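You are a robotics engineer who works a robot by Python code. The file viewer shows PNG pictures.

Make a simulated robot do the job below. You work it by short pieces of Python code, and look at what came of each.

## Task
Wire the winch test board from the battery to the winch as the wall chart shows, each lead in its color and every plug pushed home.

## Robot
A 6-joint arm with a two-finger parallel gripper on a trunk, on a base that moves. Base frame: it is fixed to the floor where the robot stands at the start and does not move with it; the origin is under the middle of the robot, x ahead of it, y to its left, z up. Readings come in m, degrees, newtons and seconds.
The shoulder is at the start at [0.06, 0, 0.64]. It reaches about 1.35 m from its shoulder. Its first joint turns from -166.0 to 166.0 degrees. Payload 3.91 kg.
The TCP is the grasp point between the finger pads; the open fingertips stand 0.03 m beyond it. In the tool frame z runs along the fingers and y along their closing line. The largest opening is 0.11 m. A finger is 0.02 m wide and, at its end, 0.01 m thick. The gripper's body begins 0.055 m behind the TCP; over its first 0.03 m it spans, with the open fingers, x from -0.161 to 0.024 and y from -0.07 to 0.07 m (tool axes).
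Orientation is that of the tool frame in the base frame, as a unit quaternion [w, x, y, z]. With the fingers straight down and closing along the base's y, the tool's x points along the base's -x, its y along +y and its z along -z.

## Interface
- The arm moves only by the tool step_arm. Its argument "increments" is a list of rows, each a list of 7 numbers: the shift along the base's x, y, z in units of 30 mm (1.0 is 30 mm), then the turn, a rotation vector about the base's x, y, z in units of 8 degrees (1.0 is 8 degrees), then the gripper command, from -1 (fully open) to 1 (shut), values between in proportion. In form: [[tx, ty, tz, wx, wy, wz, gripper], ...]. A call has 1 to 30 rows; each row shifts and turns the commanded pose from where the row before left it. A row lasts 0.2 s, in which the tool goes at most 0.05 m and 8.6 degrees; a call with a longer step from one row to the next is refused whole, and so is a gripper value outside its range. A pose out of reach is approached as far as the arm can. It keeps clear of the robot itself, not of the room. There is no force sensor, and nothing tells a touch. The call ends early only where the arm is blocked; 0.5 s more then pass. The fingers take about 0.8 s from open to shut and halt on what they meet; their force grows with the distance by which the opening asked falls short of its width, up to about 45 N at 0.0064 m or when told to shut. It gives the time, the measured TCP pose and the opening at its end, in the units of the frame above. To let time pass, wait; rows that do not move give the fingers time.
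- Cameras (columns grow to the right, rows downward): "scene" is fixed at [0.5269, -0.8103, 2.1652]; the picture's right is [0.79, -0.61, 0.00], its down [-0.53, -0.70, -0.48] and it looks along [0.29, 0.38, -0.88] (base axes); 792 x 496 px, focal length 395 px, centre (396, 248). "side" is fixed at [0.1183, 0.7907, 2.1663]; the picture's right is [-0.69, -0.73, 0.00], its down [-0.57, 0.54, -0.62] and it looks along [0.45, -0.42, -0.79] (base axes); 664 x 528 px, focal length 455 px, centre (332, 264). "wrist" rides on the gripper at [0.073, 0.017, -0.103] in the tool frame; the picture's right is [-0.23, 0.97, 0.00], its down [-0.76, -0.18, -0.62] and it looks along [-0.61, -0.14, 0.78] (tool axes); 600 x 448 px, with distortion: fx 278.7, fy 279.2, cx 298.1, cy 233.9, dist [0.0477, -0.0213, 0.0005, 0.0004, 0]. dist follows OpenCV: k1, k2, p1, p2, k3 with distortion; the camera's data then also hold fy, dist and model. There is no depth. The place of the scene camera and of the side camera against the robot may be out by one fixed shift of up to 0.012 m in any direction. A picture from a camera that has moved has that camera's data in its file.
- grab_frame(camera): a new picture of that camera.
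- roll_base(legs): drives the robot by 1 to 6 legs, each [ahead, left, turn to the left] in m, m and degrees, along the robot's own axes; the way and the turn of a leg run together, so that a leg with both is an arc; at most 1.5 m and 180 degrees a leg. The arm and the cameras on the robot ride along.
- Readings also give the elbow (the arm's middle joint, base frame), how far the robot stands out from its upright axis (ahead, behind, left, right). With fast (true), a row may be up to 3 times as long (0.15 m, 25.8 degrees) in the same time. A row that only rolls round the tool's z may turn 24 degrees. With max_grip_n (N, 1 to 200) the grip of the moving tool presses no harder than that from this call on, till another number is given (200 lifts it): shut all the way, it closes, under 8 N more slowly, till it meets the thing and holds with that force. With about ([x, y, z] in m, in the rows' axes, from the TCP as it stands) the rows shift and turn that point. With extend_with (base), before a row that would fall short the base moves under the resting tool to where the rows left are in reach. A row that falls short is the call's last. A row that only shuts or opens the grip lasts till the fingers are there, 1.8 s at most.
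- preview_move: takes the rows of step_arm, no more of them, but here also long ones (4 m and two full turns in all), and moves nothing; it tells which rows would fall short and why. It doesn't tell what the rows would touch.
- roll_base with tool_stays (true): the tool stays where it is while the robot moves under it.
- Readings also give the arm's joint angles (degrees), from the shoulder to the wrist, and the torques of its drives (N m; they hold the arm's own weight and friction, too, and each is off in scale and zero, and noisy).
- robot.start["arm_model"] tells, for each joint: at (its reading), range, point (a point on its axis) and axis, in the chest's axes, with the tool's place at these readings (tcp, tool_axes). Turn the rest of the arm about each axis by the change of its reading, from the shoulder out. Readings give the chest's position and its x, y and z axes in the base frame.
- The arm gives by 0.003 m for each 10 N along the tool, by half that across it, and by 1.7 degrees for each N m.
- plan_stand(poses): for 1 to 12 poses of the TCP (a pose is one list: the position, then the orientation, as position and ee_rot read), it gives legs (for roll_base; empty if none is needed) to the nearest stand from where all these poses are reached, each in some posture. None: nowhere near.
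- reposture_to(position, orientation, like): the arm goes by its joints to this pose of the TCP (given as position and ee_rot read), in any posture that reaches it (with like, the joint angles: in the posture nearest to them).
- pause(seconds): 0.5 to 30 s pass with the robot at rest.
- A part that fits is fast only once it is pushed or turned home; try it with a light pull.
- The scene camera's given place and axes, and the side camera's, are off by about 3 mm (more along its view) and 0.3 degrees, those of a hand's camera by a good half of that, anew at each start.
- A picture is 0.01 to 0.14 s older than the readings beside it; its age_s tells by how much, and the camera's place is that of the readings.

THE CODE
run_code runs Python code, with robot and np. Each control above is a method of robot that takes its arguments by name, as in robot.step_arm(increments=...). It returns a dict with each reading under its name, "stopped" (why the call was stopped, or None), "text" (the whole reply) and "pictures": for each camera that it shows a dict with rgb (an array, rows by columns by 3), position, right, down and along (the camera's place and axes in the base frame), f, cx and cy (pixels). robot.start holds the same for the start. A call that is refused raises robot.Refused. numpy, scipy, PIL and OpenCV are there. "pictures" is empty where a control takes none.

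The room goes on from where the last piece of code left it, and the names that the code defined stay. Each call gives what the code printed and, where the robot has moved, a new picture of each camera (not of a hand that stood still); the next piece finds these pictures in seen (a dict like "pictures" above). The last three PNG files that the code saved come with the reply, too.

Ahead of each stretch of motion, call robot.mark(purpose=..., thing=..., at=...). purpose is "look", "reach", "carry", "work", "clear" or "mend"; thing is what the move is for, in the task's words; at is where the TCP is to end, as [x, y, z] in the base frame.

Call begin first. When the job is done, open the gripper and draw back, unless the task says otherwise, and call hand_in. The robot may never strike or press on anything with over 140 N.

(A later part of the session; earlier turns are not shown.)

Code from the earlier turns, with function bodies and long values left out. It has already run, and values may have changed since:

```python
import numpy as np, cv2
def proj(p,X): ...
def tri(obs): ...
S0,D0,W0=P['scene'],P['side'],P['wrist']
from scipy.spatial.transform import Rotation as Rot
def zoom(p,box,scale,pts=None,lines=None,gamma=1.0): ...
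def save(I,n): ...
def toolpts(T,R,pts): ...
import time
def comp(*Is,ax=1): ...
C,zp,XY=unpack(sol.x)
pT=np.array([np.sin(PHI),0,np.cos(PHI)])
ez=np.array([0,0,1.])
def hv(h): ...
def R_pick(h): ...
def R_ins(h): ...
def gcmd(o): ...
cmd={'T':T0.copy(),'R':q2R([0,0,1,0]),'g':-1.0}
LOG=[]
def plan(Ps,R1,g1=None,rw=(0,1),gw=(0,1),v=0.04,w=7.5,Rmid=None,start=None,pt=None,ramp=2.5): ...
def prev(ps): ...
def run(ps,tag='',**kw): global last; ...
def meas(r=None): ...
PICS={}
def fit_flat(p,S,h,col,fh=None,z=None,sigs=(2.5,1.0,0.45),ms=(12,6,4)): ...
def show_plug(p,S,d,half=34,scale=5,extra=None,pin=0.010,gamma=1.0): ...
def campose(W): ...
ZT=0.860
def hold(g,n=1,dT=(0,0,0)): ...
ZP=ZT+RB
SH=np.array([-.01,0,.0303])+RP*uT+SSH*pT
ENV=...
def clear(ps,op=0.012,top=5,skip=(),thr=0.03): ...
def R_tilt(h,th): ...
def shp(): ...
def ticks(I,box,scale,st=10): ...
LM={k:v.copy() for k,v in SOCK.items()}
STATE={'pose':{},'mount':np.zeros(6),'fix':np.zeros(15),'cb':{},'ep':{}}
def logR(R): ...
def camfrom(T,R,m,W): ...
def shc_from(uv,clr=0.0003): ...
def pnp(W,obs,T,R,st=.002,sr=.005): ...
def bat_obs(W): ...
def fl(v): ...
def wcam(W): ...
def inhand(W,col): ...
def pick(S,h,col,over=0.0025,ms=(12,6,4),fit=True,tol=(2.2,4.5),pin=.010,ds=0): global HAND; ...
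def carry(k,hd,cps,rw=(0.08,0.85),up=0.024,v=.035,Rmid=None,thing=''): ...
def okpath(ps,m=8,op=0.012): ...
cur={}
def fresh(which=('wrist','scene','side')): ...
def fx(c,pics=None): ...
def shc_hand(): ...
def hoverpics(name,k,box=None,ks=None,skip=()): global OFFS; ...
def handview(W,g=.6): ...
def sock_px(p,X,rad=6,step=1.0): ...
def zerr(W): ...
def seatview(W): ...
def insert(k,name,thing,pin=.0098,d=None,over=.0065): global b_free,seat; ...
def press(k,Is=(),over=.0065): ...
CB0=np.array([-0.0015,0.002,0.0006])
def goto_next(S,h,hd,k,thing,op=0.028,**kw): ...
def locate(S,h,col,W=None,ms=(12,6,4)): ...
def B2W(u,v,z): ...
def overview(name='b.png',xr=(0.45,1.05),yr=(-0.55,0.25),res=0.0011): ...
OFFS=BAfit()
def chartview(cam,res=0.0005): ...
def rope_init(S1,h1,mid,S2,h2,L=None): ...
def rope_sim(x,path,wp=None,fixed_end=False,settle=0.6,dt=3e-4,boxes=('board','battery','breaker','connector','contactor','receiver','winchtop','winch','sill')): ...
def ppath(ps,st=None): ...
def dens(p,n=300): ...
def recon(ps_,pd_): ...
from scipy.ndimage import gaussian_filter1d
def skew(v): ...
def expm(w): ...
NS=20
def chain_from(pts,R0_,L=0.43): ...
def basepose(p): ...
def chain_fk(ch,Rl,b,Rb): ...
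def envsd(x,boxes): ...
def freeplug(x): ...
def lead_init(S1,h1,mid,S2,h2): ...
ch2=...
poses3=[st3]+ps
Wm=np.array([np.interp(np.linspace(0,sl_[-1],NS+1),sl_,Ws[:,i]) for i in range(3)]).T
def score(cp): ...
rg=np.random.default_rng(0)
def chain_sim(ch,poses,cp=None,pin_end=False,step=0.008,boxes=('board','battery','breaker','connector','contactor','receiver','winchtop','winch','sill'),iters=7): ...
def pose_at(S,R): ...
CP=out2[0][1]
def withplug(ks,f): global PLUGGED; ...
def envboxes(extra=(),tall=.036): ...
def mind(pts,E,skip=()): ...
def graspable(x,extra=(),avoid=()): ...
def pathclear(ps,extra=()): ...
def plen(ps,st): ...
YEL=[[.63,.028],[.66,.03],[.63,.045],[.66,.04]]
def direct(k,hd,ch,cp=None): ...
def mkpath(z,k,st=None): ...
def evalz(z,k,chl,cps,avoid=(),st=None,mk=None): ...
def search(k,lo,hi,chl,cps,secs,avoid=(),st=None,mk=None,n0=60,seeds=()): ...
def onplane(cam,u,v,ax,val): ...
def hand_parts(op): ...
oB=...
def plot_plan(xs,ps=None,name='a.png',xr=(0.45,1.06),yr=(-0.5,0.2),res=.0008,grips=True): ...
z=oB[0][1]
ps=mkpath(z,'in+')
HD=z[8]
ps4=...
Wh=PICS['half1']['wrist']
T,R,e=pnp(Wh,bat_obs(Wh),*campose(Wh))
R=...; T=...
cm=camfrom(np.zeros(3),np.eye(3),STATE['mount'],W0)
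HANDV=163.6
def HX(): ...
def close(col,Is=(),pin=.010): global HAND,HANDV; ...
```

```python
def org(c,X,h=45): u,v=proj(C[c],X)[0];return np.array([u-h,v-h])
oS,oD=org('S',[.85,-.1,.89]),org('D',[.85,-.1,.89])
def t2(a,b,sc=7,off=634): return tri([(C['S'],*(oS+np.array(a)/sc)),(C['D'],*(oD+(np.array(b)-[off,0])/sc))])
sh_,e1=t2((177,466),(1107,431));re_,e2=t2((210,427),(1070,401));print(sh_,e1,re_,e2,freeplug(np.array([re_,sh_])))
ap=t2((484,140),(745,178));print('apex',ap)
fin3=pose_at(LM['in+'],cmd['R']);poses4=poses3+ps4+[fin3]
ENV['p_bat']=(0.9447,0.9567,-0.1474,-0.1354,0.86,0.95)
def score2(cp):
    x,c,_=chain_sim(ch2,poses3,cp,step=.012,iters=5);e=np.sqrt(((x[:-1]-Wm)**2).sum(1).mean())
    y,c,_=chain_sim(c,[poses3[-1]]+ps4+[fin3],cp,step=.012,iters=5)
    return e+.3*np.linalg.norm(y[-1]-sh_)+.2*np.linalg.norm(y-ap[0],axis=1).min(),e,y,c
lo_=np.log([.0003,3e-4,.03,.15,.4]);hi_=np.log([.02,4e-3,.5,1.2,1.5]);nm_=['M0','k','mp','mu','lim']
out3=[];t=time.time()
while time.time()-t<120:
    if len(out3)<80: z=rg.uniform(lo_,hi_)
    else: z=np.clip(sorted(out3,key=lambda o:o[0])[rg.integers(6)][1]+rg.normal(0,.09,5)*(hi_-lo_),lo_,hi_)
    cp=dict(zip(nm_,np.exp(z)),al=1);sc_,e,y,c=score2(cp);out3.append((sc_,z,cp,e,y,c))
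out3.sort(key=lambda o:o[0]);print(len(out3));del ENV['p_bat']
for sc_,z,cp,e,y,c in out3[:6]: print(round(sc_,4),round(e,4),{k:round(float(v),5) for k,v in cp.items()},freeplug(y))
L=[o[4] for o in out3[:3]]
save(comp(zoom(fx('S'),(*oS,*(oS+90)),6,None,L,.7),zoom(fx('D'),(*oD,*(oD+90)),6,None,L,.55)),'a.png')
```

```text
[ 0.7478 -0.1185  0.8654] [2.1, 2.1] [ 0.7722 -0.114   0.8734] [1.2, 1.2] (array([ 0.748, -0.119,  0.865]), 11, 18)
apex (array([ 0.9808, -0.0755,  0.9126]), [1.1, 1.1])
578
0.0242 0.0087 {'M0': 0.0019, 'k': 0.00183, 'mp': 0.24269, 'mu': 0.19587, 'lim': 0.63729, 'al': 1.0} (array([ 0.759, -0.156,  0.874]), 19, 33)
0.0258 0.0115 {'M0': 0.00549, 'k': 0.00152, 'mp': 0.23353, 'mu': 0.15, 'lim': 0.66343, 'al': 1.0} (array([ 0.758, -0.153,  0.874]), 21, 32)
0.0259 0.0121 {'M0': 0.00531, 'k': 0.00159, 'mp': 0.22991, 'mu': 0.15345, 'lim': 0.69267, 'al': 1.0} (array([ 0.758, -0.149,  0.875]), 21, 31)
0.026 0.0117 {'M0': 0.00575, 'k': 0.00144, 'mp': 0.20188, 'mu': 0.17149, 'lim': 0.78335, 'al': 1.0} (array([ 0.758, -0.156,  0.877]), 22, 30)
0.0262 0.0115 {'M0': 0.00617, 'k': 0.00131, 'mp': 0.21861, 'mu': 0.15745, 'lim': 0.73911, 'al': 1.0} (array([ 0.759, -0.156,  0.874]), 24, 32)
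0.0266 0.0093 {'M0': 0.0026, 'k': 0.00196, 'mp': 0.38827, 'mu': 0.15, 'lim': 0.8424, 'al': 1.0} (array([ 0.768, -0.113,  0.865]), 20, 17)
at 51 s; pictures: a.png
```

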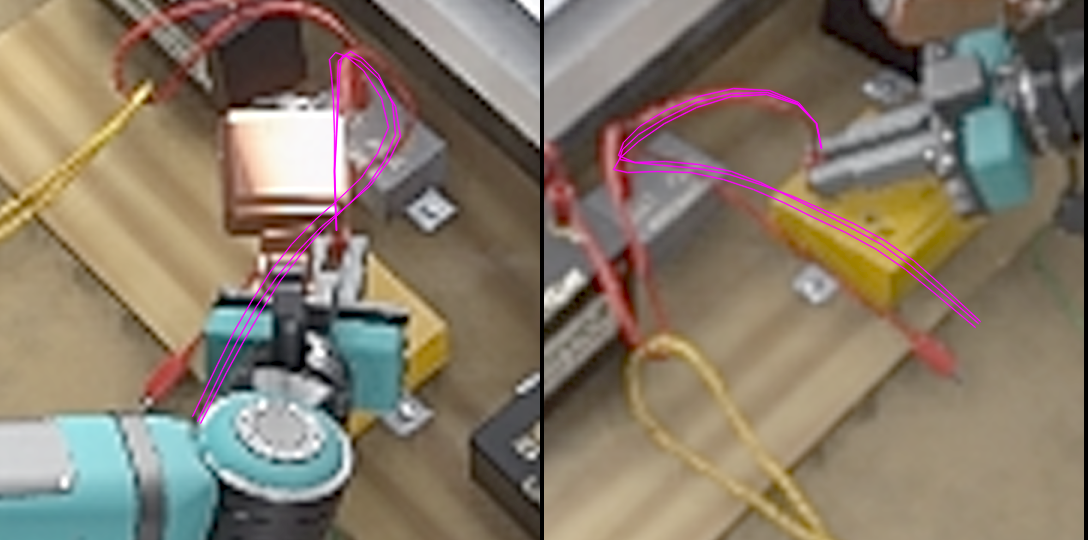

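```python
import re as _re
def chain_sim(ch,poses,cp=None,ends=None,step=0.008,boxes=('board','battery','breaker','connector','contactor','receiver','winchtop','winch','sill'),iters=7,settle=6):
    cp=cp or CP;Rl=ch['Rl'].copy();n=len(Rl);l=ch['l'];M=n+3
    if 'rest' not in ch: ch=dict(ch,rest=Rot.from_matrix(Rl).as_rotvec())
    rest=ch['rest']*cp.get('al',1)
    m=np.r_[np.full(n,l[0]),cp['mp']*.55,cp['mp']*.45,0];rad=np.r_[np.full(n,.0018),.006,.006,.002]
    mask=(np.arange(n)[None,:]<np.minimum(np.arange(M),n)[:,None]).astype(float)
    B=[basepose(p) for p in poses];seq=[]
    for (b0,R0_),(b1,R1_) in zip(B[:-1],B[1:]):
        w=logR(R1_@R0_.T);k=max(1,int(np.ceil(max(np.linalg.norm(b1-b0)/step,np.linalg.norm(w)/.06))))
        seq+=[(b0+(b1-b0)*t,expm(w*t)@R0_,None) for t in np.arange(1,k+1)/k]
    x,F=chain_fk(ch,Rl,*B[0]);xe=x[-3:].copy()
    for S_,d_ in ends or []:
        x1=np.array([S_,S_+d_*.027,S_-d_*.009]);k=max(1,int(np.ceil(np.abs(x1-xe).max()/.005)));seq+=[(*B[-1],xe+(x1-xe)*t) for t in np.arange(1,k+1)/k];xe=x1
    seq+=[(*B[-1],xe if ends else None)]*settle;Nf=np.where(envsd(x,boxes)[0]<rad+.001,m,0);Kc=300.;hist=[]
    for b,Rb,xe in seq:
        xp=x.copy();R_=Rl.copy();w=np.zeros((n,3));th0=Rot.from_matrix(Rl).as_rotvec()
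        for it in range(iters):
            x,F=chain_fk(ch,R_,b,Rb)
            J=(-skew(x[:,None]-x[None,:n])@F[None,:n])*mask[:,:,None,None];J=J.transpose(0,2,1,3).reshape(M,3,3*n)
            sd,nn=envsd(x,boxes);pen=rad-sd;dx=x-xp;dt_=dx-(dx*nn).sum(1)[:,None]*nn
            eps=max(.02*.35**it,3e-4);cw=cp['M0']/np.maximum(np.linalg.norm(w,axis=1),eps)+.002
            cf=cp['mu']*Nf/np.maximum(np.linalg.norm(dt_,axis=1),max(.004*.4**it,1e-4))
            NN=nn[:,:,None]*nn[:,None,:];visc=(m+.01)*8
            A0=cf[:,None,None]*(np.eye(3)-NN)+visc[:,None,None]*np.eye(3);g0=m[:,None]*ez+cf[:,None]*dt_+visc[:,None]*dx
            if xe is not None: A0[-3:]+=2000*np.eye(3);g0[-3:]+=2000*(x[-3:]-xe)
            kk=cp['k']/l[0];act=pen>-2e-4;J2=J.reshape(-1,3*n);th=th0+w;a_=np.linalg.norm(th,axis=1)+1e-9;ex=np.maximum(a_-cp.get('lim',9),0);kl=.5
            for _ in range(3):
                A=A0+(act*Kc)[:,None,None]*NN;g=g0-(act*Kc*pen)[:,None]*nn
                H_=J2.T@(A@J).reshape(-1,3*n)+np.diag(np.repeat(cw+kk+kl*(ex>0),3));dw=-np.linalg.solve(H_,J2.T@g.ravel()+(cw[:,None]*w+kk*(th-rest)+(kl*ex/a_)[:,None]*th).ravel())
                pn=pen-((J@dw)*nn).sum(1);a2=pn>0
                if (a2==act).all(): break
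                act=a2
            Nf=.5*Nf+.5*np.minimum(Kc*np.maximum(pn,0)*act,1.5);dw=dw.reshape(n,3);dw*=min(1,.25/(np.abs(dw).max()+1e-9));w+=dw;R_=expm(w)@Rl
        Rl=R_;x,F=chain_fk(ch,Rl,b,Rb);hist.append(x[:n+1])
    return x[:n+1],dict(ch,Rl=Rl),hist
CP=dict(out3[0][2],mu=.35);c4=chain_sim(out3[0][5],[fin3],CP,ends=[(np.array([.748,-.09,.88]),hv(5)),(sh_,hv(10)*.97+ez*.24)])[1]
xs=[]
for S_,h_ in[((.69,-.125),15),((.66,-.125),12),((.63,-.125),10),((.68,-.17),30),((.70,-.21),45),((.66,-.20),30)]:
    S_=np.array([*S_,ZP]);x,c,_=chain_sim(c4,[fin3],CP,ends=[((S_+sh_)/2+[0,0,.02],hv(h_)),(S_,hv(h_))])
    print(S_,h_,[(mu,freeplug(y:=chain_sim(c,[fin3],dict(CP,mu=mu),settle=40)[0]),round(graspable(y),3)) for mu in(.25,.5,.9)]);xs.append(y)
    print('   wire z',x[8:,2].round(3))
_=plot_plan(xs,xr=(0.58,1.04),yr=(-0.35,0.15))
```

```text
[ 0.69  -0.125  0.866] 15 [(0.25, (array([ 0.719, -0.123,  0.865]), 25, 2), np.float64(0.013)), (0.5, (array([ 0.718, -0.122,  0.865]), 24, 2), np.float64(0.014)), (0.9, (array([ 0.699, -0.124,  0.865]), 21, 2), np.float64(0.019))]
   wire z [0.931 0.912 0.891 0.877 0.872 0.869 0.87  0.871 0.871 0.87  0.868 0.867 0.866 0.866]
[ 0.66  -0.125  0.866] 12 [(0.25, (array([ 0.7  , -0.122,  0.865]), 28, 1), np.float64(0.027)), (0.5, (array([ 0.699, -0.119,  0.865]), 26, 1), np.float64(0.028)), (0.9, (array([ 0.679, -0.123,  0.865]), 25, 0), np.float64(0.035))]
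   wire z [0.937 0.919 0.898 0.882 0.874 0.87  0.87  0.87  0.87  0.869 0.868 0.867 0.866 0.866]
[ 0.63  -0.125  0.866] 10 [(0.25, (array([ 0.7  , -0.118,  0.865]), 29, 1), np.float64(0.026)), (0.5, (array([ 0.698, -0.113,  0.865]), 26, 1), np.float64(0.025)), (0.9, (array([ 0.659, -0.121,  0.866]), 26, 0), 0.04)]
   wire z [0.944 0.929 0.908 0.89  0.879 0.872 0.87  0.87  0.869 0.868 0.867 0.866 0.866 0.866]
[ 0.68  -0.17   0.866] 30 [(0.25, (array([ 0.727, -0.15 ,  0.865]), 38, 2), np.float64(0.019)), (0.5, (array([ 0.71 , -0.157,  0.865]), 37, 1), np.float64(0.022)), (0.9, (array([ 0.706, -0.158,  0.865]), 36, 1), np.float64(0.024))]
   wire z [0.934 0.916 0.894 0.879 0.873 0.87  0.87  0.871 0.87  0.869 0.868 0.867 0.866 0.866]
[ 0.7   -0.21   0.866] 45 [(0.25, (array([ 0.734, -0.172,  0.865]), 46, 2), np.float64(0.018)), (0.5, (array([ 0.736, -0.181,  0.865]), 48, 2), np.float64(0.017)), (0.9, (array([ 0.722, -0.193,  0.865]), 48, 1), np.float64(0.019))]
   wire z [0.932 0.913 0.892 0.877 0.872 0.869 0.87  0.871 0.871 0.87  0.868 0.867 0.866 0.866]
[ 0.66  -0.2    0.866] 30 [(0.25, (array([ 0.719, -0.169,  0.865]), 47, 1), np.float64(0.019)), (0.5, (array([ 0.716, -0.169,  0.865]), 43, 1), np.float64(0.02)), (0.9, (array([ 0.689, -0.184,  0.866]), 44, 0), np.float64(0.027))]
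   wire z [0.938 0.92  0.899 0.882 0.874 0.87  0.869 0.87  0.87  0.869 0.868 0.867 0.866 0.866]
at 51 s; pictures: a.png
```

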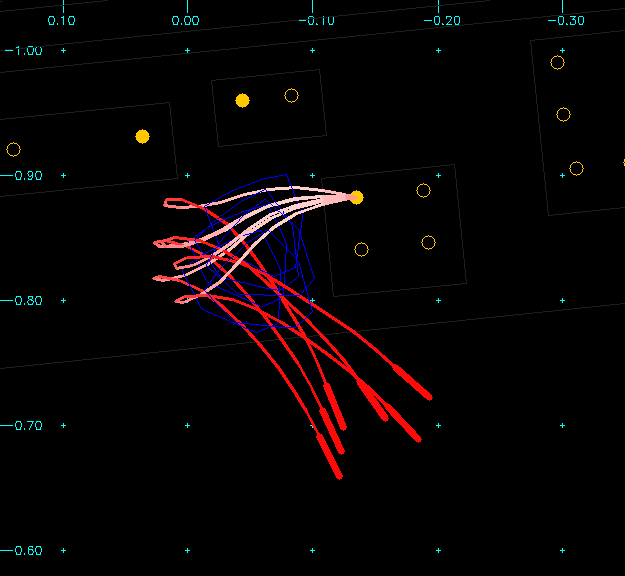

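```python
def densify(x,k=3): return np.concatenate([x[:-1]+(x[1:]-x[:-1])*t for t in np.arange(k)/k])
def archclear(x,others=()):
    """plan-view distance from raised wire to the footprint of the low parts of the hand at the grip"""
    S,h,_=freeplug(x);P_=np.concatenate([densify(x[:-1])]+[densify(np.array(o)) for o in others]);d=P_-S;a=d@hv(h);b=d@np.cross(ez,hv(h));zz=d[:,2];m=.04
    for a0,a1,b0,b1,z0 in[(.155,.215,-.032,.04,.012),(.10,.16,-.015,.02,.07),(.025,.10,-.057,.057,.058)]:
        k=zz>z0
        if k.any(): m=min(m,np.maximum(np.maximum(a0-a[k],a[k]-a1),np.maximum(b0-b[k],b[k]-b1)).min())
    return m
GRN=dens([(.585,-.201),(.68,-.212),(.76,-.225),(.785,-.25),(.76,-.277),(.68,-.268),(.59,-.236),(.55,-.228)],40)
def place_eval(z,mus=(.25,.6)):
    S_=np.array([z[0],z[1],ZP]);x,c,_=chain_sim(c4,[fin3],CP,ends=[((S_+sh_)/2+[-.02,0,.02],hv(z[2]/2)),(S_,hv(z[2]))],iters=5)
    ys=[chain_sim(c,[fin3],dict(CP,mu=mu),settle=30,iters=5)[0] for mu in mus]
    g=[min(graspable(y,avoid=[YEL,GRN]),archclear(y)+.008) for y in ys];return np.mean(g),ys,g
o4=[];t=time.time();lo=np.array([.58,-.25,-40]);hi=np.array([.75,-.02,100])
while time.time()-t<70:
    z=rg.uniform(lo,hi) if len(o4)<150 else np.clip(sorted(o4,key=lambda o:-o[0])[rg.integers(6)][1]+rg.normal(0,.07,3)*(hi-lo),lo,hi)
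    g,ys,gs=place_eval(z);o4.append((g,z,ys,gs))
o4.sort(key=lambda o:-o[0]);print(len(o4))
for o in o4[:8]: print(np.round(o[3],3),o[1].round(3),[freeplug(y) for y in o[2]])
_=plot_plan(o4[0][2]+[GRN@np.eye(2,3)+[0,0,.86]][:0],xr=(0.58,1.04),yr=(-0.35,0.15))
```

```text
418
[0.039 0.04 ] [  0.58   -0.114 100.   ] [(array([ 0.545, -0.055,  0.865]), -28, 2), (array([ 0.592, -0.075,  0.865]), -48, 3)]
[0.04  0.039] [  0.58   -0.113 100.   ] [(array([ 0.544, -0.054,  0.865]), -28, 2), (array([ 0.591, -0.077,  0.865]), -47, 3)]
[0.038 0.04 ] [ 0.58  -0.106 98.561] [(array([ 0.548, -0.048,  0.865]), -30, 2), (array([ 0.594, -0.069,  0.865]), -49, 3)]
[0.039 0.038] [ 0.581 -0.097 99.012] [(array([ 0.547, -0.047,  0.865]), -30, 2), (array([ 0.595, -0.06 ,  0.865]), -50, 2)]
[0.04  0.037] [  0.58   -0.108 100.   ] [(array([ 0.543, -0.056,  0.865]), -27, 2), (array([ 0.591, -0.072,  0.865]), -47, 3)]
[0.04  0.037] [  0.58   -0.108 100.   ] [(array([ 0.543, -0.056,  0.865]), -27, 2), (array([ 0.591, -0.072,  0.865]), -47, 3)]
[0.04  0.037] [ 0.58  -0.107 99.615] [(array([ 0.542, -0.057,  0.865]), -27, 2), (array([ 0.591, -0.07 ,  0.865]), -47, 3)]
[0.04  0.036] [  0.58   -0.112 100.   ] [(array([ 0.544, -0.052,  0.865]), -29, 2), (array([ 0.578, -0.094,  0.865]), -41, 4)]
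at 51 s; pictures: a.png
```

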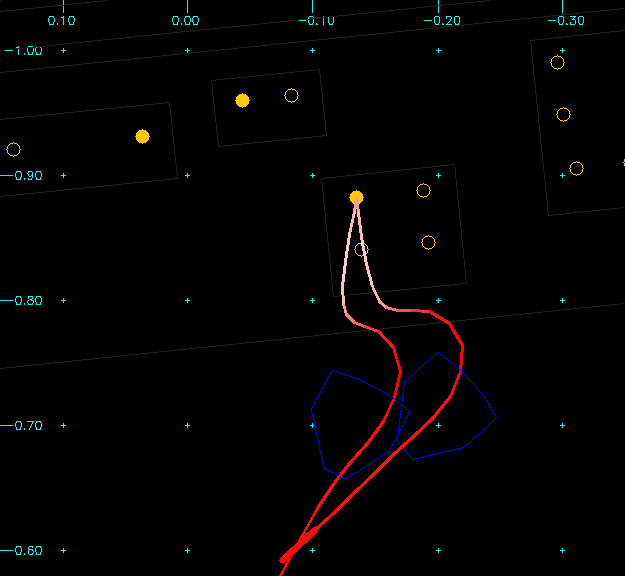

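```python
xs=[]
for S_,h_ in[((.58,-.12),5),((.55,-.12),0),((.52,-.12),0),((.50,-.12),0),((.55,-.08),-15),((.53,-.08),-10),((.55,-.16),10),((.53,-.16),20),((.55,-.13),30)]:
    S_=np.array([*S_,ZP]);x,c,_=chain_sim(c4,[fin3],CP,ends=[((S_+sh_)/2+[0,0,.03],hv(h_/2+5)),(S_,hv(h_))])
    o=[]
    for mu in(.25,.6):
        y=chain_sim(c,[fin3],dict(CP,mu=mu),settle=40)[0];o.append((freeplug(y),round(float(graspable(y)),3),round(float(archclear(y)),3)));xs.append(y)
    print(S_[:2],h_,o,'apex z',x[:,2].max().round(3))
_=plot_plan(xs,xr=(0.46,1.04),yr=(-0.35,0.15),grips=False)
```

```text
[ 0.58 -0.12] 5 [((array([ 0.698, -0.105,  0.865]), 27, 1), 0.022, -0.029), ((array([ 0.663, -0.102,  0.865]), 23, 0), 0.04, -0.029)] apex z 0.985
[ 0.55 -0.12] 0 [((array([ 0.712, -0.081,  0.865]), 18, 2), 0.007, -0.022), ((array([ 0.548, -0.098,  0.865]), -25, 3), 0.04, 0.023)] apex z 0.995
[ 0.52 -0.12] 0 [((array([ 0.52 , -0.119,  0.865]), -8, 4), 0.035, 0.039), ((array([ 0.52 , -0.12 ,  0.865]), -8, 4), 0.035, 0.038)] apex z 0.982
[ 0.5  -0.12] 0 [((array([ 0.508, -0.12 ,  0.865]), -3, 4), 0.023, 0.039), ((array([ 0.502, -0.12 ,  0.865]), -4, 5), 0.017, 0.04)] apex z 0.981
[ 0.55 -0.08] -15 [((array([ 0.545, -0.041,  0.865]), -29, 2), 0.04, 0.035), ((array([ 0.552, -0.042,  0.865]), -31, 2), 0.04, 0.03)] apex z 1.0
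[ 0.53 -0.08] -10 [((array([ 0.53 , -0.079,  0.865]), -18, 3), 0.04, 0.037), ((array([ 0.53 , -0.079,  0.865]), -18, 4), 0.036, 0.037)] apex z 0.98
[ 0.55 -0.16] 10 [((array([ 0.535, -0.118,  0.865]), -16, 5), 0.032, 0.031), ((array([ 0.54 , -0.136,  0.865]), -15, 4), 0.036, 0.027)] apex z 0.997
[ 0.53 -0.16] 20 [((array([ 0.525, -0.157,  0.865]), -1, 5), 0.032, 0.037), ((array([ 0.526, -0.159,  0.865]), -1, 5), 0.032, 0.037)] apex z 0.983
[ 0.55 -0.13] 30 [((array([ 0.541, -0.087,  0.865]), -23, 5), 0.032, 0.028), ((array([ 0.547, -0.09 ,  0.865]), -24, 2), 0.04, 0.025)] apex z 0.996
at 51 s; pictures: a.png
```

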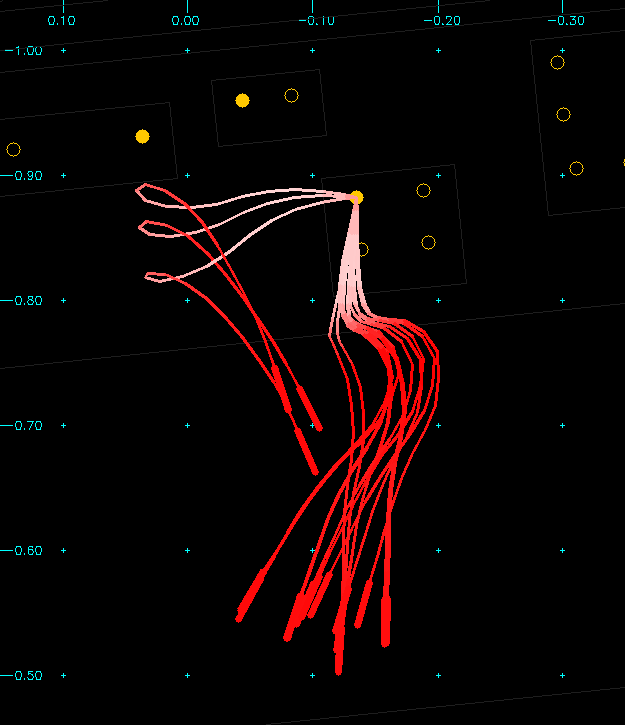

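```python
GC=np.array([.01,0,.0303])
def steep_reach(S,h,hd,k,thing,th=22,op=.028,back=.07,zc=.0015,along=.004,mid=None):
    g=gcmd(op);p0=hold(g,1);R=R_tilt(h,th);goal=S+hv(h)*along;goal[2]=(ZT if S[2]<ZP+.005 else ZT+.008)+zc;goal=goal-CB0
    a=cmd['T']+cmd['R']@GC
    ps=plan([a-back*hv(hd)+[0,0,.03],a-1.6*back*hv(hd)+[0,0,.06]]+(mid or [])+[goal+[0,0,.07],goal+[0,0,.035],goal],R,g,rw=(.2,.8),start=p0[-1],pt=GC,v=.03)
    c=clear(ps,op,6);pv=prev(p0+ps);print(len(ps),c,pv)
    if [x for x in c if x[1]<8 and not(x[0][0]=='fingers' and (x[2]<=1 or x[0][1] in('table','board')))] or pv!='every row is in reach': print('NOT RUN');return False
    robot.mark(purpose='clear',thing='plug in '+k,at=fl(ps[2]['T']));run(p0,'open')
    robot.mark(purpose='reach',thing=thing,at=fl(ps[-1]['T']));run(ps,'steep');fresh();return True
if steep_reach(sh_,10,HD,'CONNECTOR IN+','free plug of the second red lead'):
    cam,T,R=wcam(cur['wrist']);save(comp(show_plug(cam,sh_,hv(10)*.966+ez*.26,60,4.5),zoom(fx('S'),(*oS,*(oS+90)),5,gamma=.7),zoom(fx('D'),(*oD,*(oD+90)),5,gamma=.55)),'a.png')
```

```text
14 [(('fingers', 'board'), 1, 13), (('fingers', 'table'), 1, 13), (('fingers', 'plug in+'), 4, 0), (('fingers', 'connector'), 7, 0), (('camera', 'board'), 27, 0)] every row is in reach
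open n 1 t 52.0 err mm [-2.3  1.2 -0.3] deg [ 0.24 -0.   -0.09] open 0.0282 q [23.1, 15.6, 0.0, 97.2, 73.2, 62.1, -104.0] tq [-0.31, -42.3, 0.86, -19.54, 1.24, 0.21, 0.33] 
steep n 14 t 55.3 err mm [-0.4  2.4  1.7] deg [-0.09 -0.11  0.15] open 0.0282 q [12.0, 4.6, 0.0, 104.9, 10.4, 50.0, -27.4] tq [-0.05, -32.11, 0.78, -19.59, 0.4, -0.76, 0.38]
at 55 s; pictures: scene, wrist, side, a.png
```

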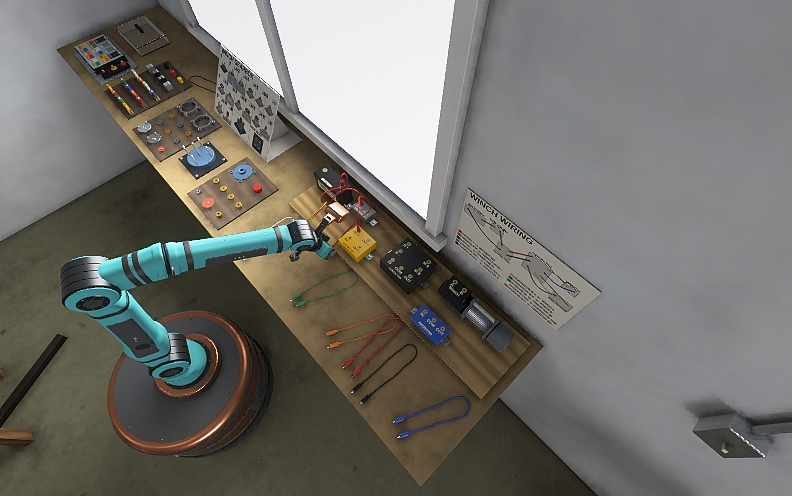

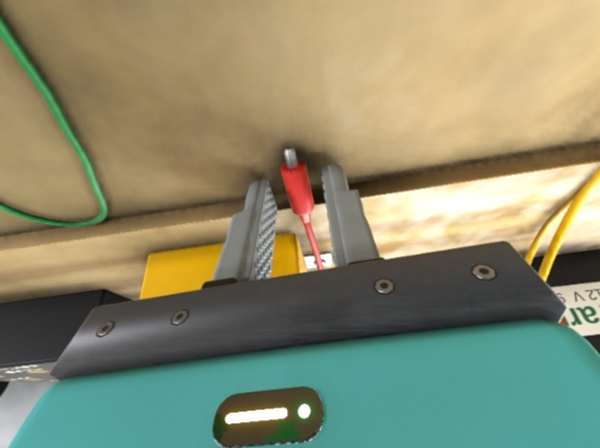

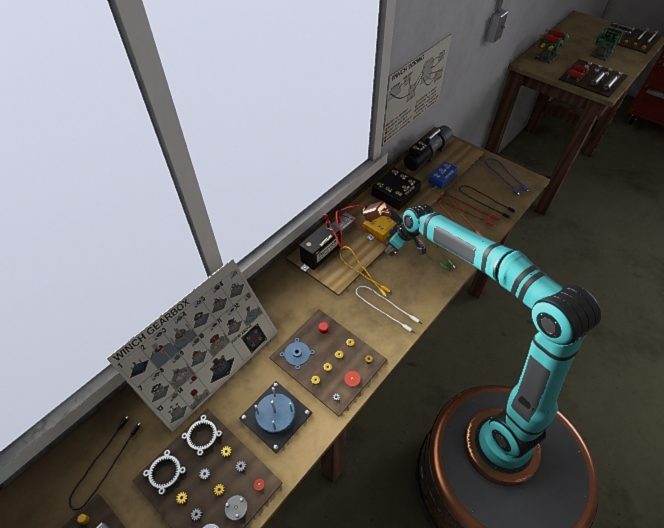

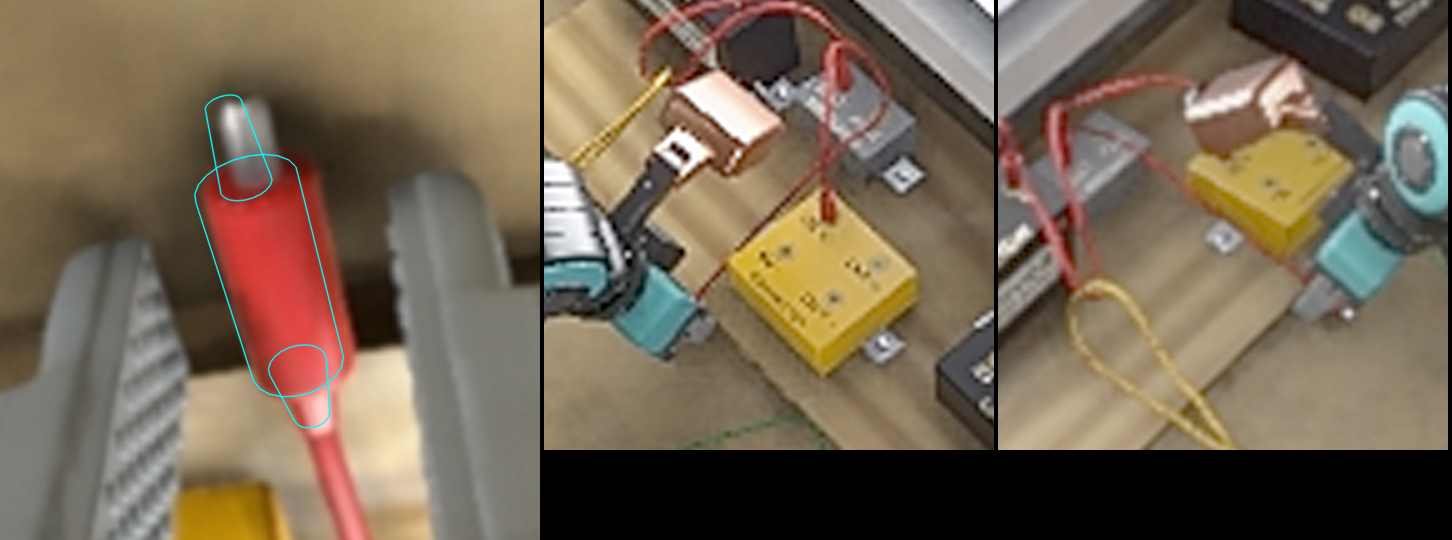

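```python
def draw_out(S0_,h0,pitch,S1,h1,th=22,lift=.03,op=.028):
    cam,T,R=wcam(cur['wrist']);pt=R.T@(S0_-T);pt[1]=0
    robot.mark(purpose='mend',thing='draw the free plug out to where it can be gripped for plugging',at=fl(S1+[0,0,.025]))
    run(hold(1.0),'close');a=cmd['T']+cmd['R']@pt;goal=S1+[0,0,.001]-CB0
    ps=plan([a+(goal-a)*.15+[0,0,lift],goal+(a-goal)*.2+[0,0,lift],goal],R_tilt(h1,th-pitch),pt=pt,rw=(.3,.9),v=.03)
    print(clear(ps),prev(ps));run(ps+[dict(ps[-1],g=gcmd(op))],'draw');fresh()
draw_out(sh_+[0,0,.0005],10,15,np.array([.525,-.12,ZP]),-8)
cam,T,R=wcam(cur['wrist']);S,h,e,cam,T,R=locate(np.array([.525,-.12,ZP]),-8,'red');print(S,h,e)
save(comp(show_plug(cam,S,hv(h),60,4.5),zoom(fx('S'),(255,185,385,295),4.5,gamma=.7),ax=1),'a.png')
```

```text
close n 1 t 56.0 err mm [-0.7  2.   2. ] deg [-0.2   0.11  0.02] open 0.0113 q [12.0, 4.6, 0.0, 104.9, 10.4, 50.1, -27.4] tq [-1.33, -31.84, 1.07, -19.93, 0.33, -0.78, 0.38] 
[(('fingers', 'table'), 2, 9), (('fingers', 'board'), 7, 0)] every row is in reach
draw n 11 t 58.5 err mm [ 2.   3.1 -0.2] deg [ 0.15  0.09 -0.03] open 0.0283 q [14.5, -10.9, 0.0, 119.6, 1.0, 64.2, -6.9] tq [-0.06, -15.32, 0.78, -19.5, 0.11, -0.44, 0.29] 
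[ 0.5351 -0.1354  0.866 ] 94.23150414187378 0.6137132258184427
at 59 s; pictures: scene, wrist, side, a.png
```

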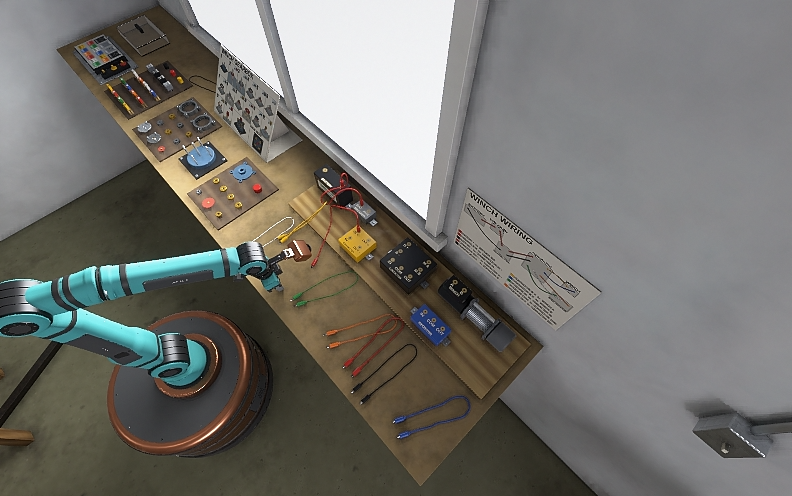

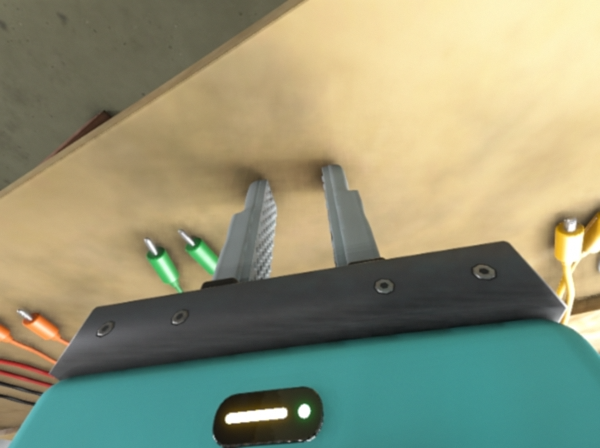

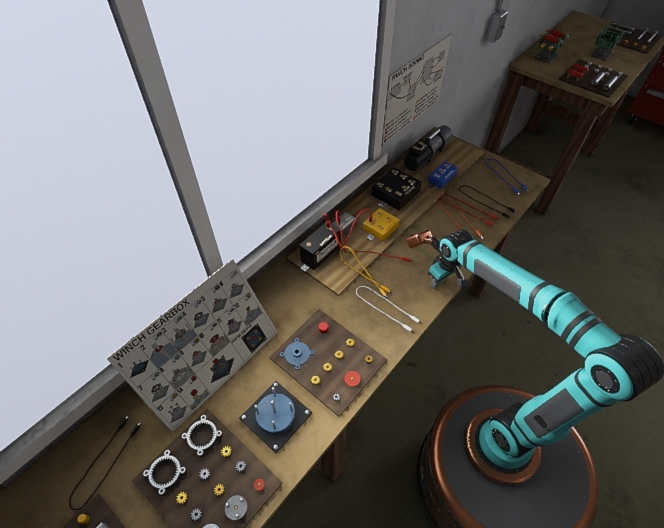

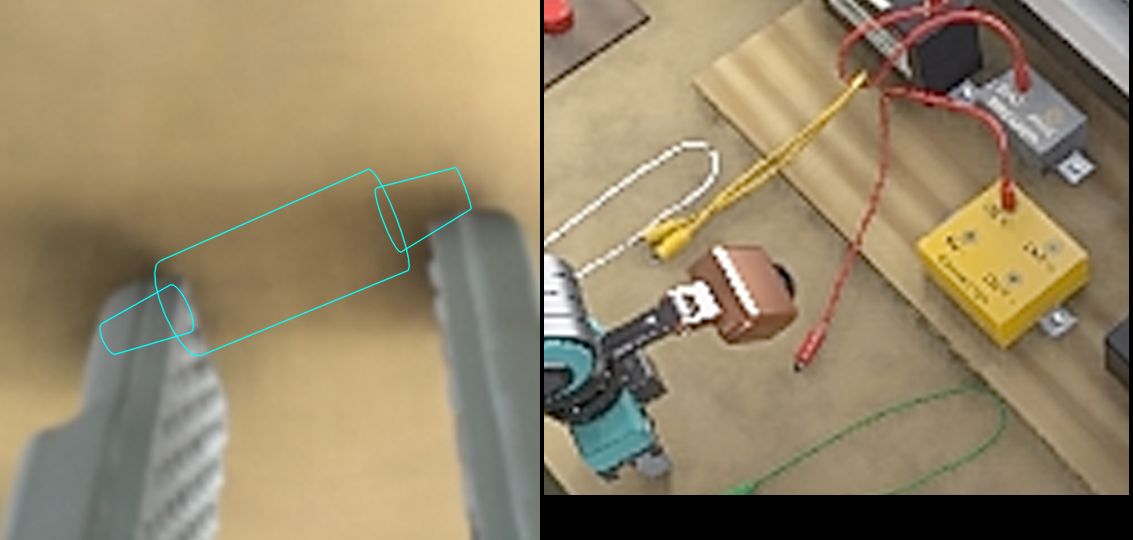

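```python
bS=(295,185,370,275);bD=(335,195,420,270)
A=ticks(zoom(fx('S'),bS,8,gamma=.7),bS,8);B=ticks(zoom(fx('D'),bD,8,gamma=.55),bD,8);save(comp(A,B),'a.png')
for c in 'SD': print(fit_flat(fx(c),(0.67,-0.135),25,'red',sigs=(1.5,.6,.4),ms=(5,4,3)))
overview(xr=(0.6,1.0),yr=(-0.3,0.1),res=.0008)
```

```text
(array([ 0.6793, -0.1262,  0.866 ]), np.float64(28.917544948143814), 0.3060017731158025)
(array([ 0.6811, -0.1315,  0.866 ]), np.float64(29.923333783860222), 0.18862442321450454)
at 59 s; pictures: a.png, b.png
```

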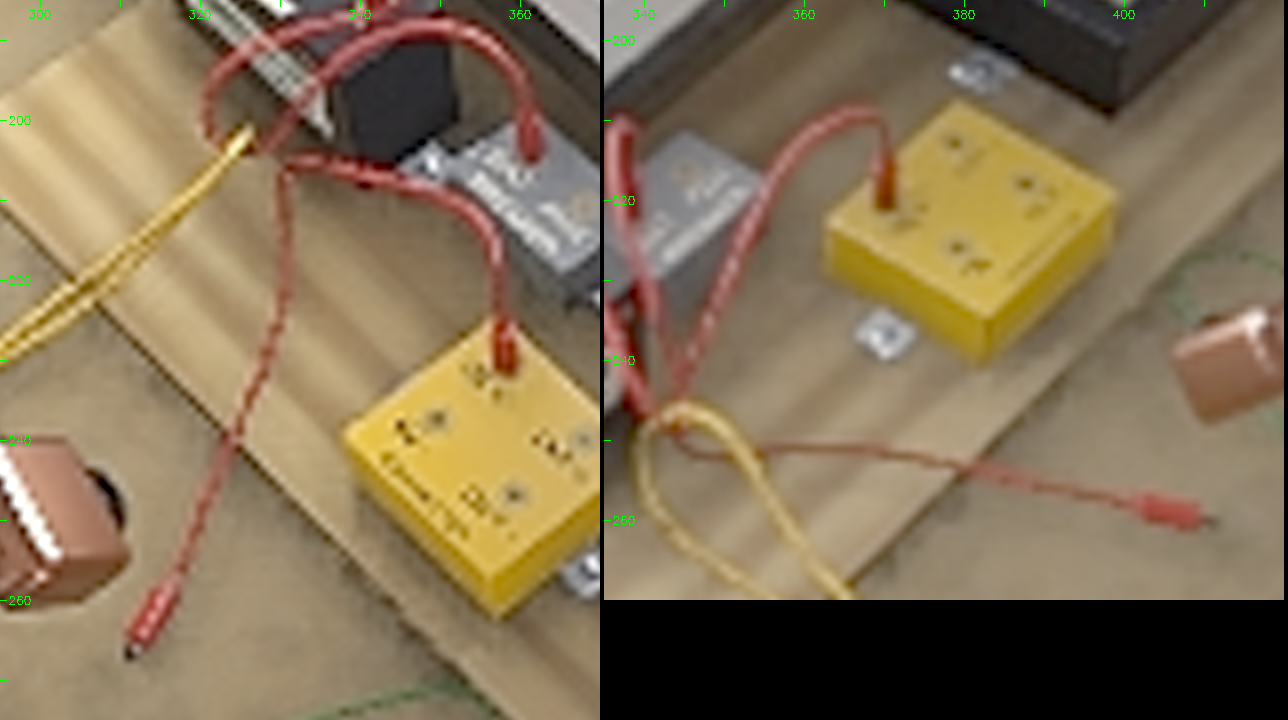

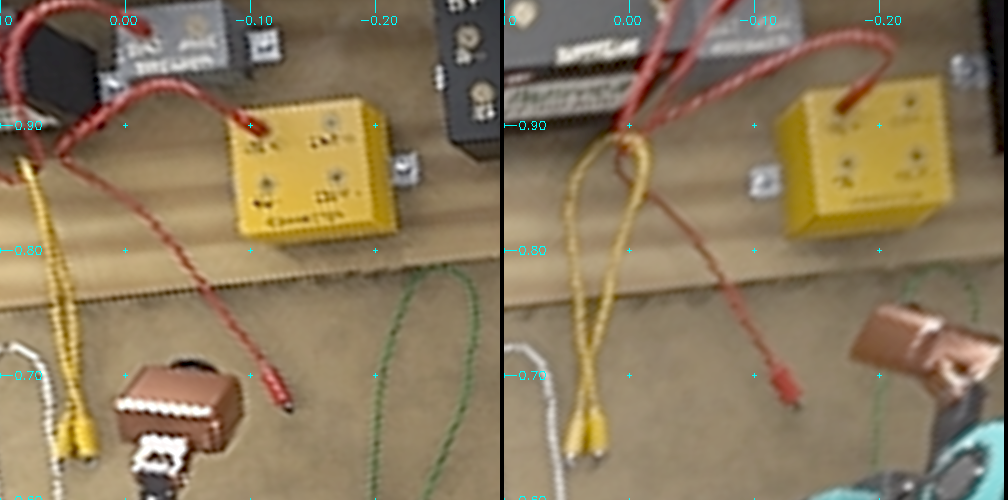

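```python
def wire3d(p1,p2,bS,bD,sc,off):
    w=recon(np.array(p1)/sc+bS[:2],(np.array(p2)-[off,0])/sc+bD[:2]);w=gaussian_filter1d(w,2.5,axis=0,mode='nearest')
    s_=np.r_[0,np.cumsum(np.linalg.norm(np.diff(w,axis=0),axis=1))];print('len',s_[-1].round(3))
    return np.array([np.interp(np.linspace(0,s_[-1],NS+1),s_,w[:,i]) for i in range(3)]).T
w5=wire3d([(503,325),(499,270),(480,220),(430,190),(360,170),(300,160),(288,175),(287,250),(272,340),(235,440),(200,520),(173,585)],[(886,160),(885,130),(865,113),(820,125),(780,170),(735,260),(690,370),(678,420),(690,450),(760,448),(880,450),(980,468),(1060,488),(1130,503)],bS,bD,8,604)
print(w5.round(3))
S=np.array([.680,-.129,ZP]);h=29.4
x5=np.r_[w5,[S]];print(archclear(x5),graspable(x5))
_=plot_plan([x5],xr=(0.62,1.0),yr=(-0.25,0.1))
```

```text
len 0.43
[[ 0.885 -0.133  0.949]
 [ 0.89  -0.128  0.969]
 [ 0.897 -0.111  0.978]
 [ 0.9   -0.091  0.973]
 [ 0.899 -0.072  0.962]
 [ 0.893 -0.053  0.955]
 [ 0.885 -0.034  0.948]
 [ 0.877 -0.015  0.943]
 [ 0.869  0.003  0.935]
 [ 0.866  0.016  0.918]
 [ 0.86   0.022  0.898]
 [ 0.852  0.014  0.881]
 [ 0.841 -0.004  0.878]
 [ 0.828 -0.021  0.88 ]
 [ 0.812 -0.036  0.879]
 [ 0.796 -0.05   0.879]
 [ 0.779 -0.063  0.877]
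 [ 0.762 -0.076  0.875]
 [ 0.744 -0.088  0.873]
 [ 0.726 -0.1    0.87 ]
 [ 0.709 -0.112  0.868]]
-0.020232024590256234 0.036000000000000004
at 59 s; pictures: a.png
```

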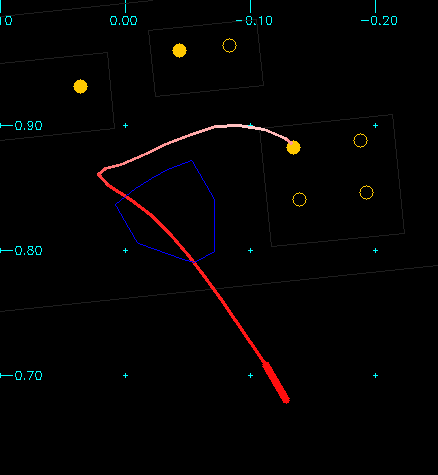

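```python
a=shp();goal=np.array([S[0],S[1],ZP+.035])-CB0
ps=plan([a+[0,0,.05],goal+[-.04,-.02,.025],goal],R_pick(h),rw=(.1,.95),v=.03);print(clear(ps,.028))
if okpath(ps,op=.028):
    robot.mark(purpose='reach',thing='free plug of the second red lead',at=fl(S-R_pick(h)@SH));run(ps,'pre');fresh()
    pick(S,h,'red',ds=.0007)
```

```text
[(('fingers', 'table'), 7, 0)]
pre n 11 t 61.9 err mm [0.2 2.6 0.1] deg [ 0.22 -0.21  0.25] open 0.0283 q [5.8, 12.9, 0.0, 91.5, -14.1, 95.9, -34.3] tq [-1.04, -39.15, 1.06, -19.04, -0.02, 0.12, 0.32] 
plug [ 0.6775 -0.1288  0.866 ] 29.7 0.19
[(('fingers', 'table'), -2, 0), (('housing', 'board'), 8, 0), (('housing', 'table'), 16, 0)]
down n 5 t 63.1 err mm [-2.8  2.3  1.4] deg [ 0.22 -0.21 -0.02] open 0.0283 q [5.9, 13.0, 0.0, 95.2, -14.0, 92.2, -33.4] tq [-0.39, -37.22, 1.24, -18.28, -0.08, -0.28, 0.33] 
at bottom: along -0.2 side -1.7 dh 0.9 e 0.26 corner z 0.8594
close n 1 t 63.6 err mm [-2.6  2.4  1.4] deg [ 0.04 -0.16 -0.25] open 0.0109 q [5.8, 13.0, 0.0, 95.1, -14.1, 92.3, -33.4] tq [-1.79, -37.36, 0.97, -16.71, 0.3, -0.07, 0.31] 
in hand [-0.7  -0.06] 163.3
at 64 s; pictures: scene, wrist, side, a.png
```

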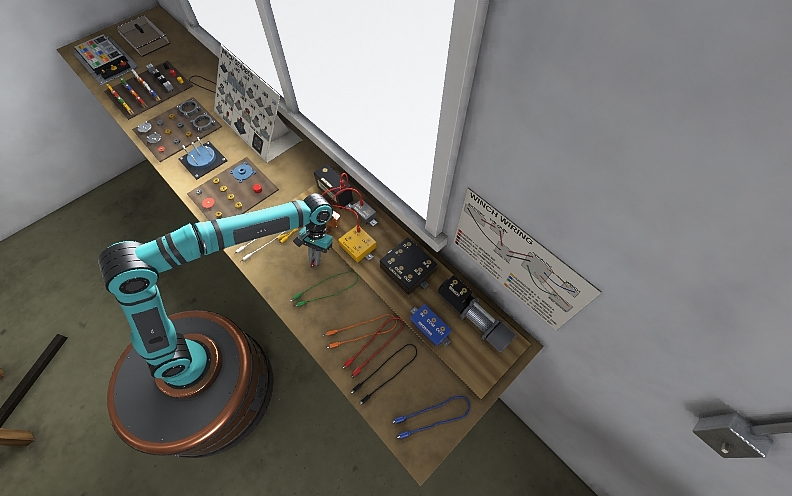

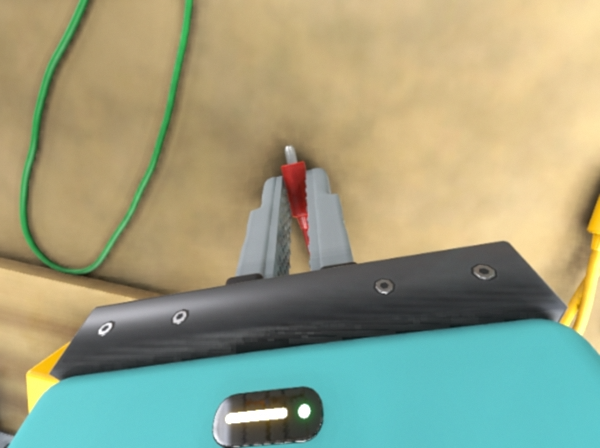

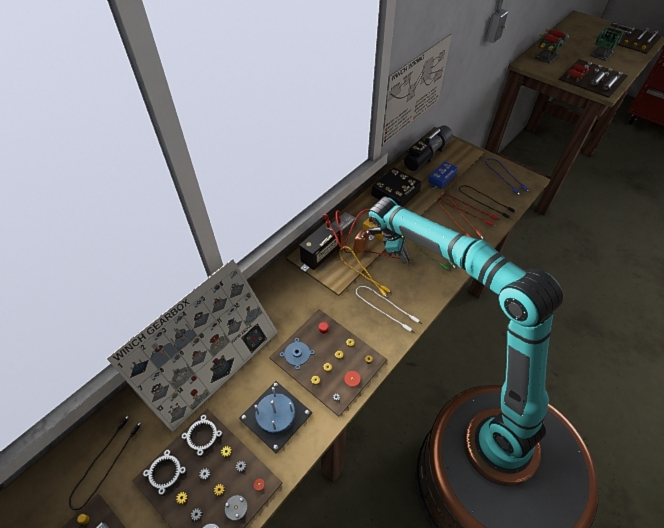

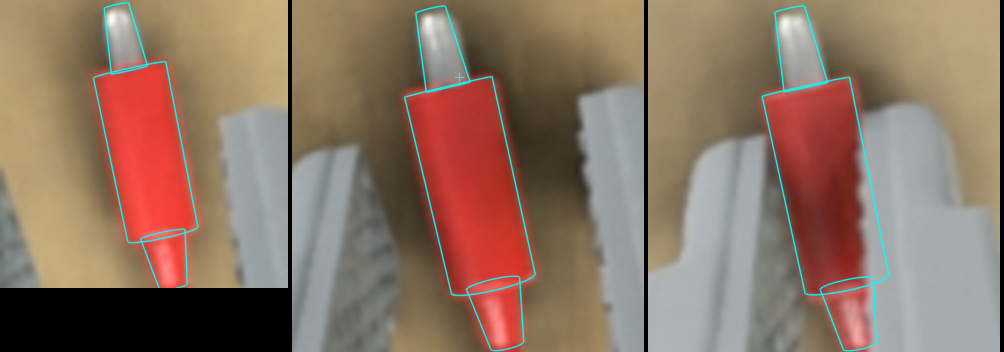

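```python
x,c5,_=chain_sim(c4,[fin3],CP,ends=[(np.array([.63,-.12,.89]),hv(5)),(np.array([.6775,-.1288,ZP]),hv(30))]);print(np.linalg.norm(x[:-1]-w5,axis=1).mean())
def endsof(ps): return [(p['T']+p['R']@SH+CB0,-p['R']@pT) for p in ps]
def handwire(x,p,skipn=4):
    H=np.concatenate([v for k,v in hand_parts(.012).items()]);Hw=toolpts(p['T']+CB0,p['R'],H);w=densify(x[:-skipn])
    from scipy.spatial import cKDTree
    return cKDTree(Hw).query(w)[0].min()
HD=-12
ps=carry('brk aux',HD,lambda a,g:[a+[-.02,-.01,.09],a+[0,0.02,.15],g+[-.10,.02,.10],g+[0,0,.06]],rw=(0.03,.8))
c=c5;xs=[]
for i,p in enumerate(ps+[pose_at(LM['brk aux'],R_ins(HD))]):
    x,c,_=chain_sim(c,[fin3],CP,ends=endsof([p]),settle=2);xs.append(x);print(i,round(handwire(x,p)*1e3),end='; ')
print(x.round(3)[::2])
_=plot_plan(xs[3::4]+xs[-1:],ps,xr=(0.65,1.06),yr=(-0.25,0.15),grips=False)
```

```text
0.01940750243442067
19 [(('fingers', 'table'), 4, 0), (('fingers', 'plug brk bat'), 11, 18), (('housing', 'board'), 15, 0), (('body', 'plug in+'), 16, 18), (('body', 'battery'), 22, 18)] every row is in reach
0 4; 1 6; 2 6; 3 3; 4 7; 5 19; 6 28; 7 40; 8 67; 9 79; 10 80; 11 72; 12 58; 13 42; 14 19; 15 1; 16 2; 17 1; 18 1; 19 2; [[ 0.882 -0.135  0.95 ]
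 [ 0.883 -0.12   0.991]
 [ 0.88  -0.09   1.022]
 [ 0.869 -0.055  1.045]
 [ 0.865 -0.023  1.073]
 [ 0.886 -0.006  1.104]
 [ 0.921 -0.023  1.1  ]
 [ 0.942 -0.045  1.07 ]
 [ 0.951 -0.063  1.032]
 [ 0.959 -0.077  0.992]
 [ 0.964 -0.083  0.949]]
at 64 s; pictures: scene, wrist, side, a.png
```

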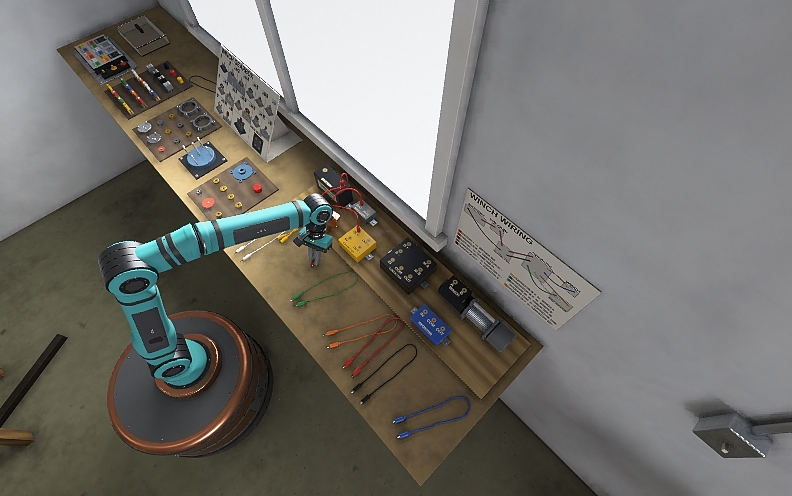

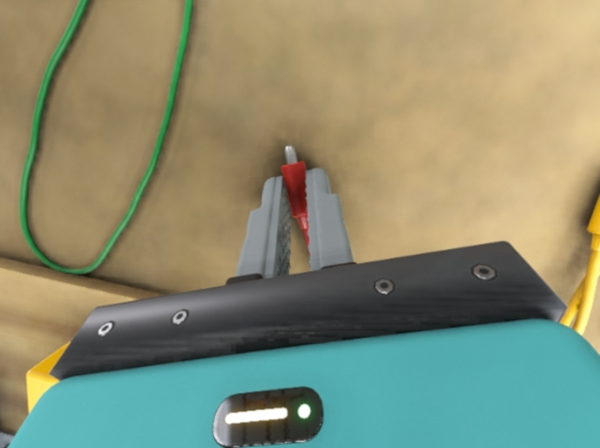

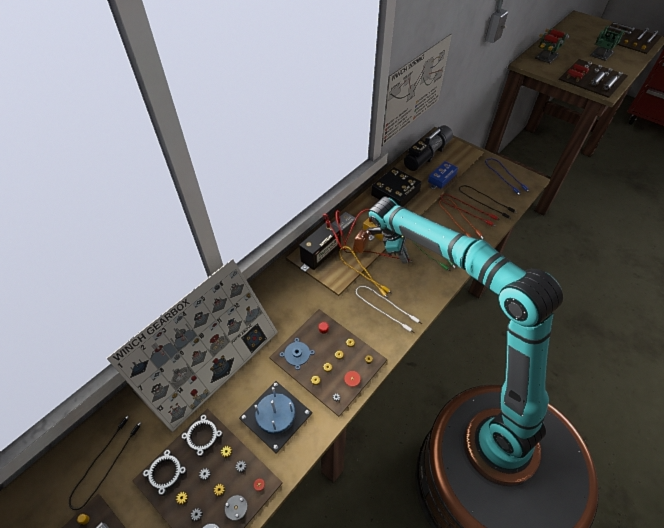

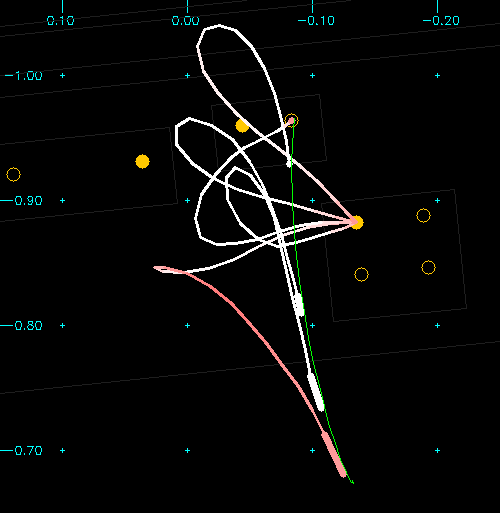

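```python
if okpath(ps):
    robot.mark(purpose='carry',thing='red lead plug to BREAKER AUX',at=fl(LM['brk aux']-R_ins(HD)@SH))
    run(ps,'hover4');hoverpics('hover4','brk aux')
```

```text
hover4 n 19 t 68.7 err mm [-0.   2.7  1.5] deg [-0.01  0.46  0.12] open 0.011 q [3.2, 12.1, 0.0, 99.3, -63.5, 8.9, 66.9] tq [-0.5, -40.68, 0.9, -20.1, 0.13, -0.82, 0.21] 
BA rms 0.68 mount [ 0.6  0.2 -3.1 -1.9 -2.9 -1.4] cb [-0.2  2.1  0.9] ep [-0.  0. -0.] bad []
offset [ -1.4  -0.8 -25.8] +- [0.9 0.3 0.2]
at 70 s; pictures: scene, wrist, side, a.png
```

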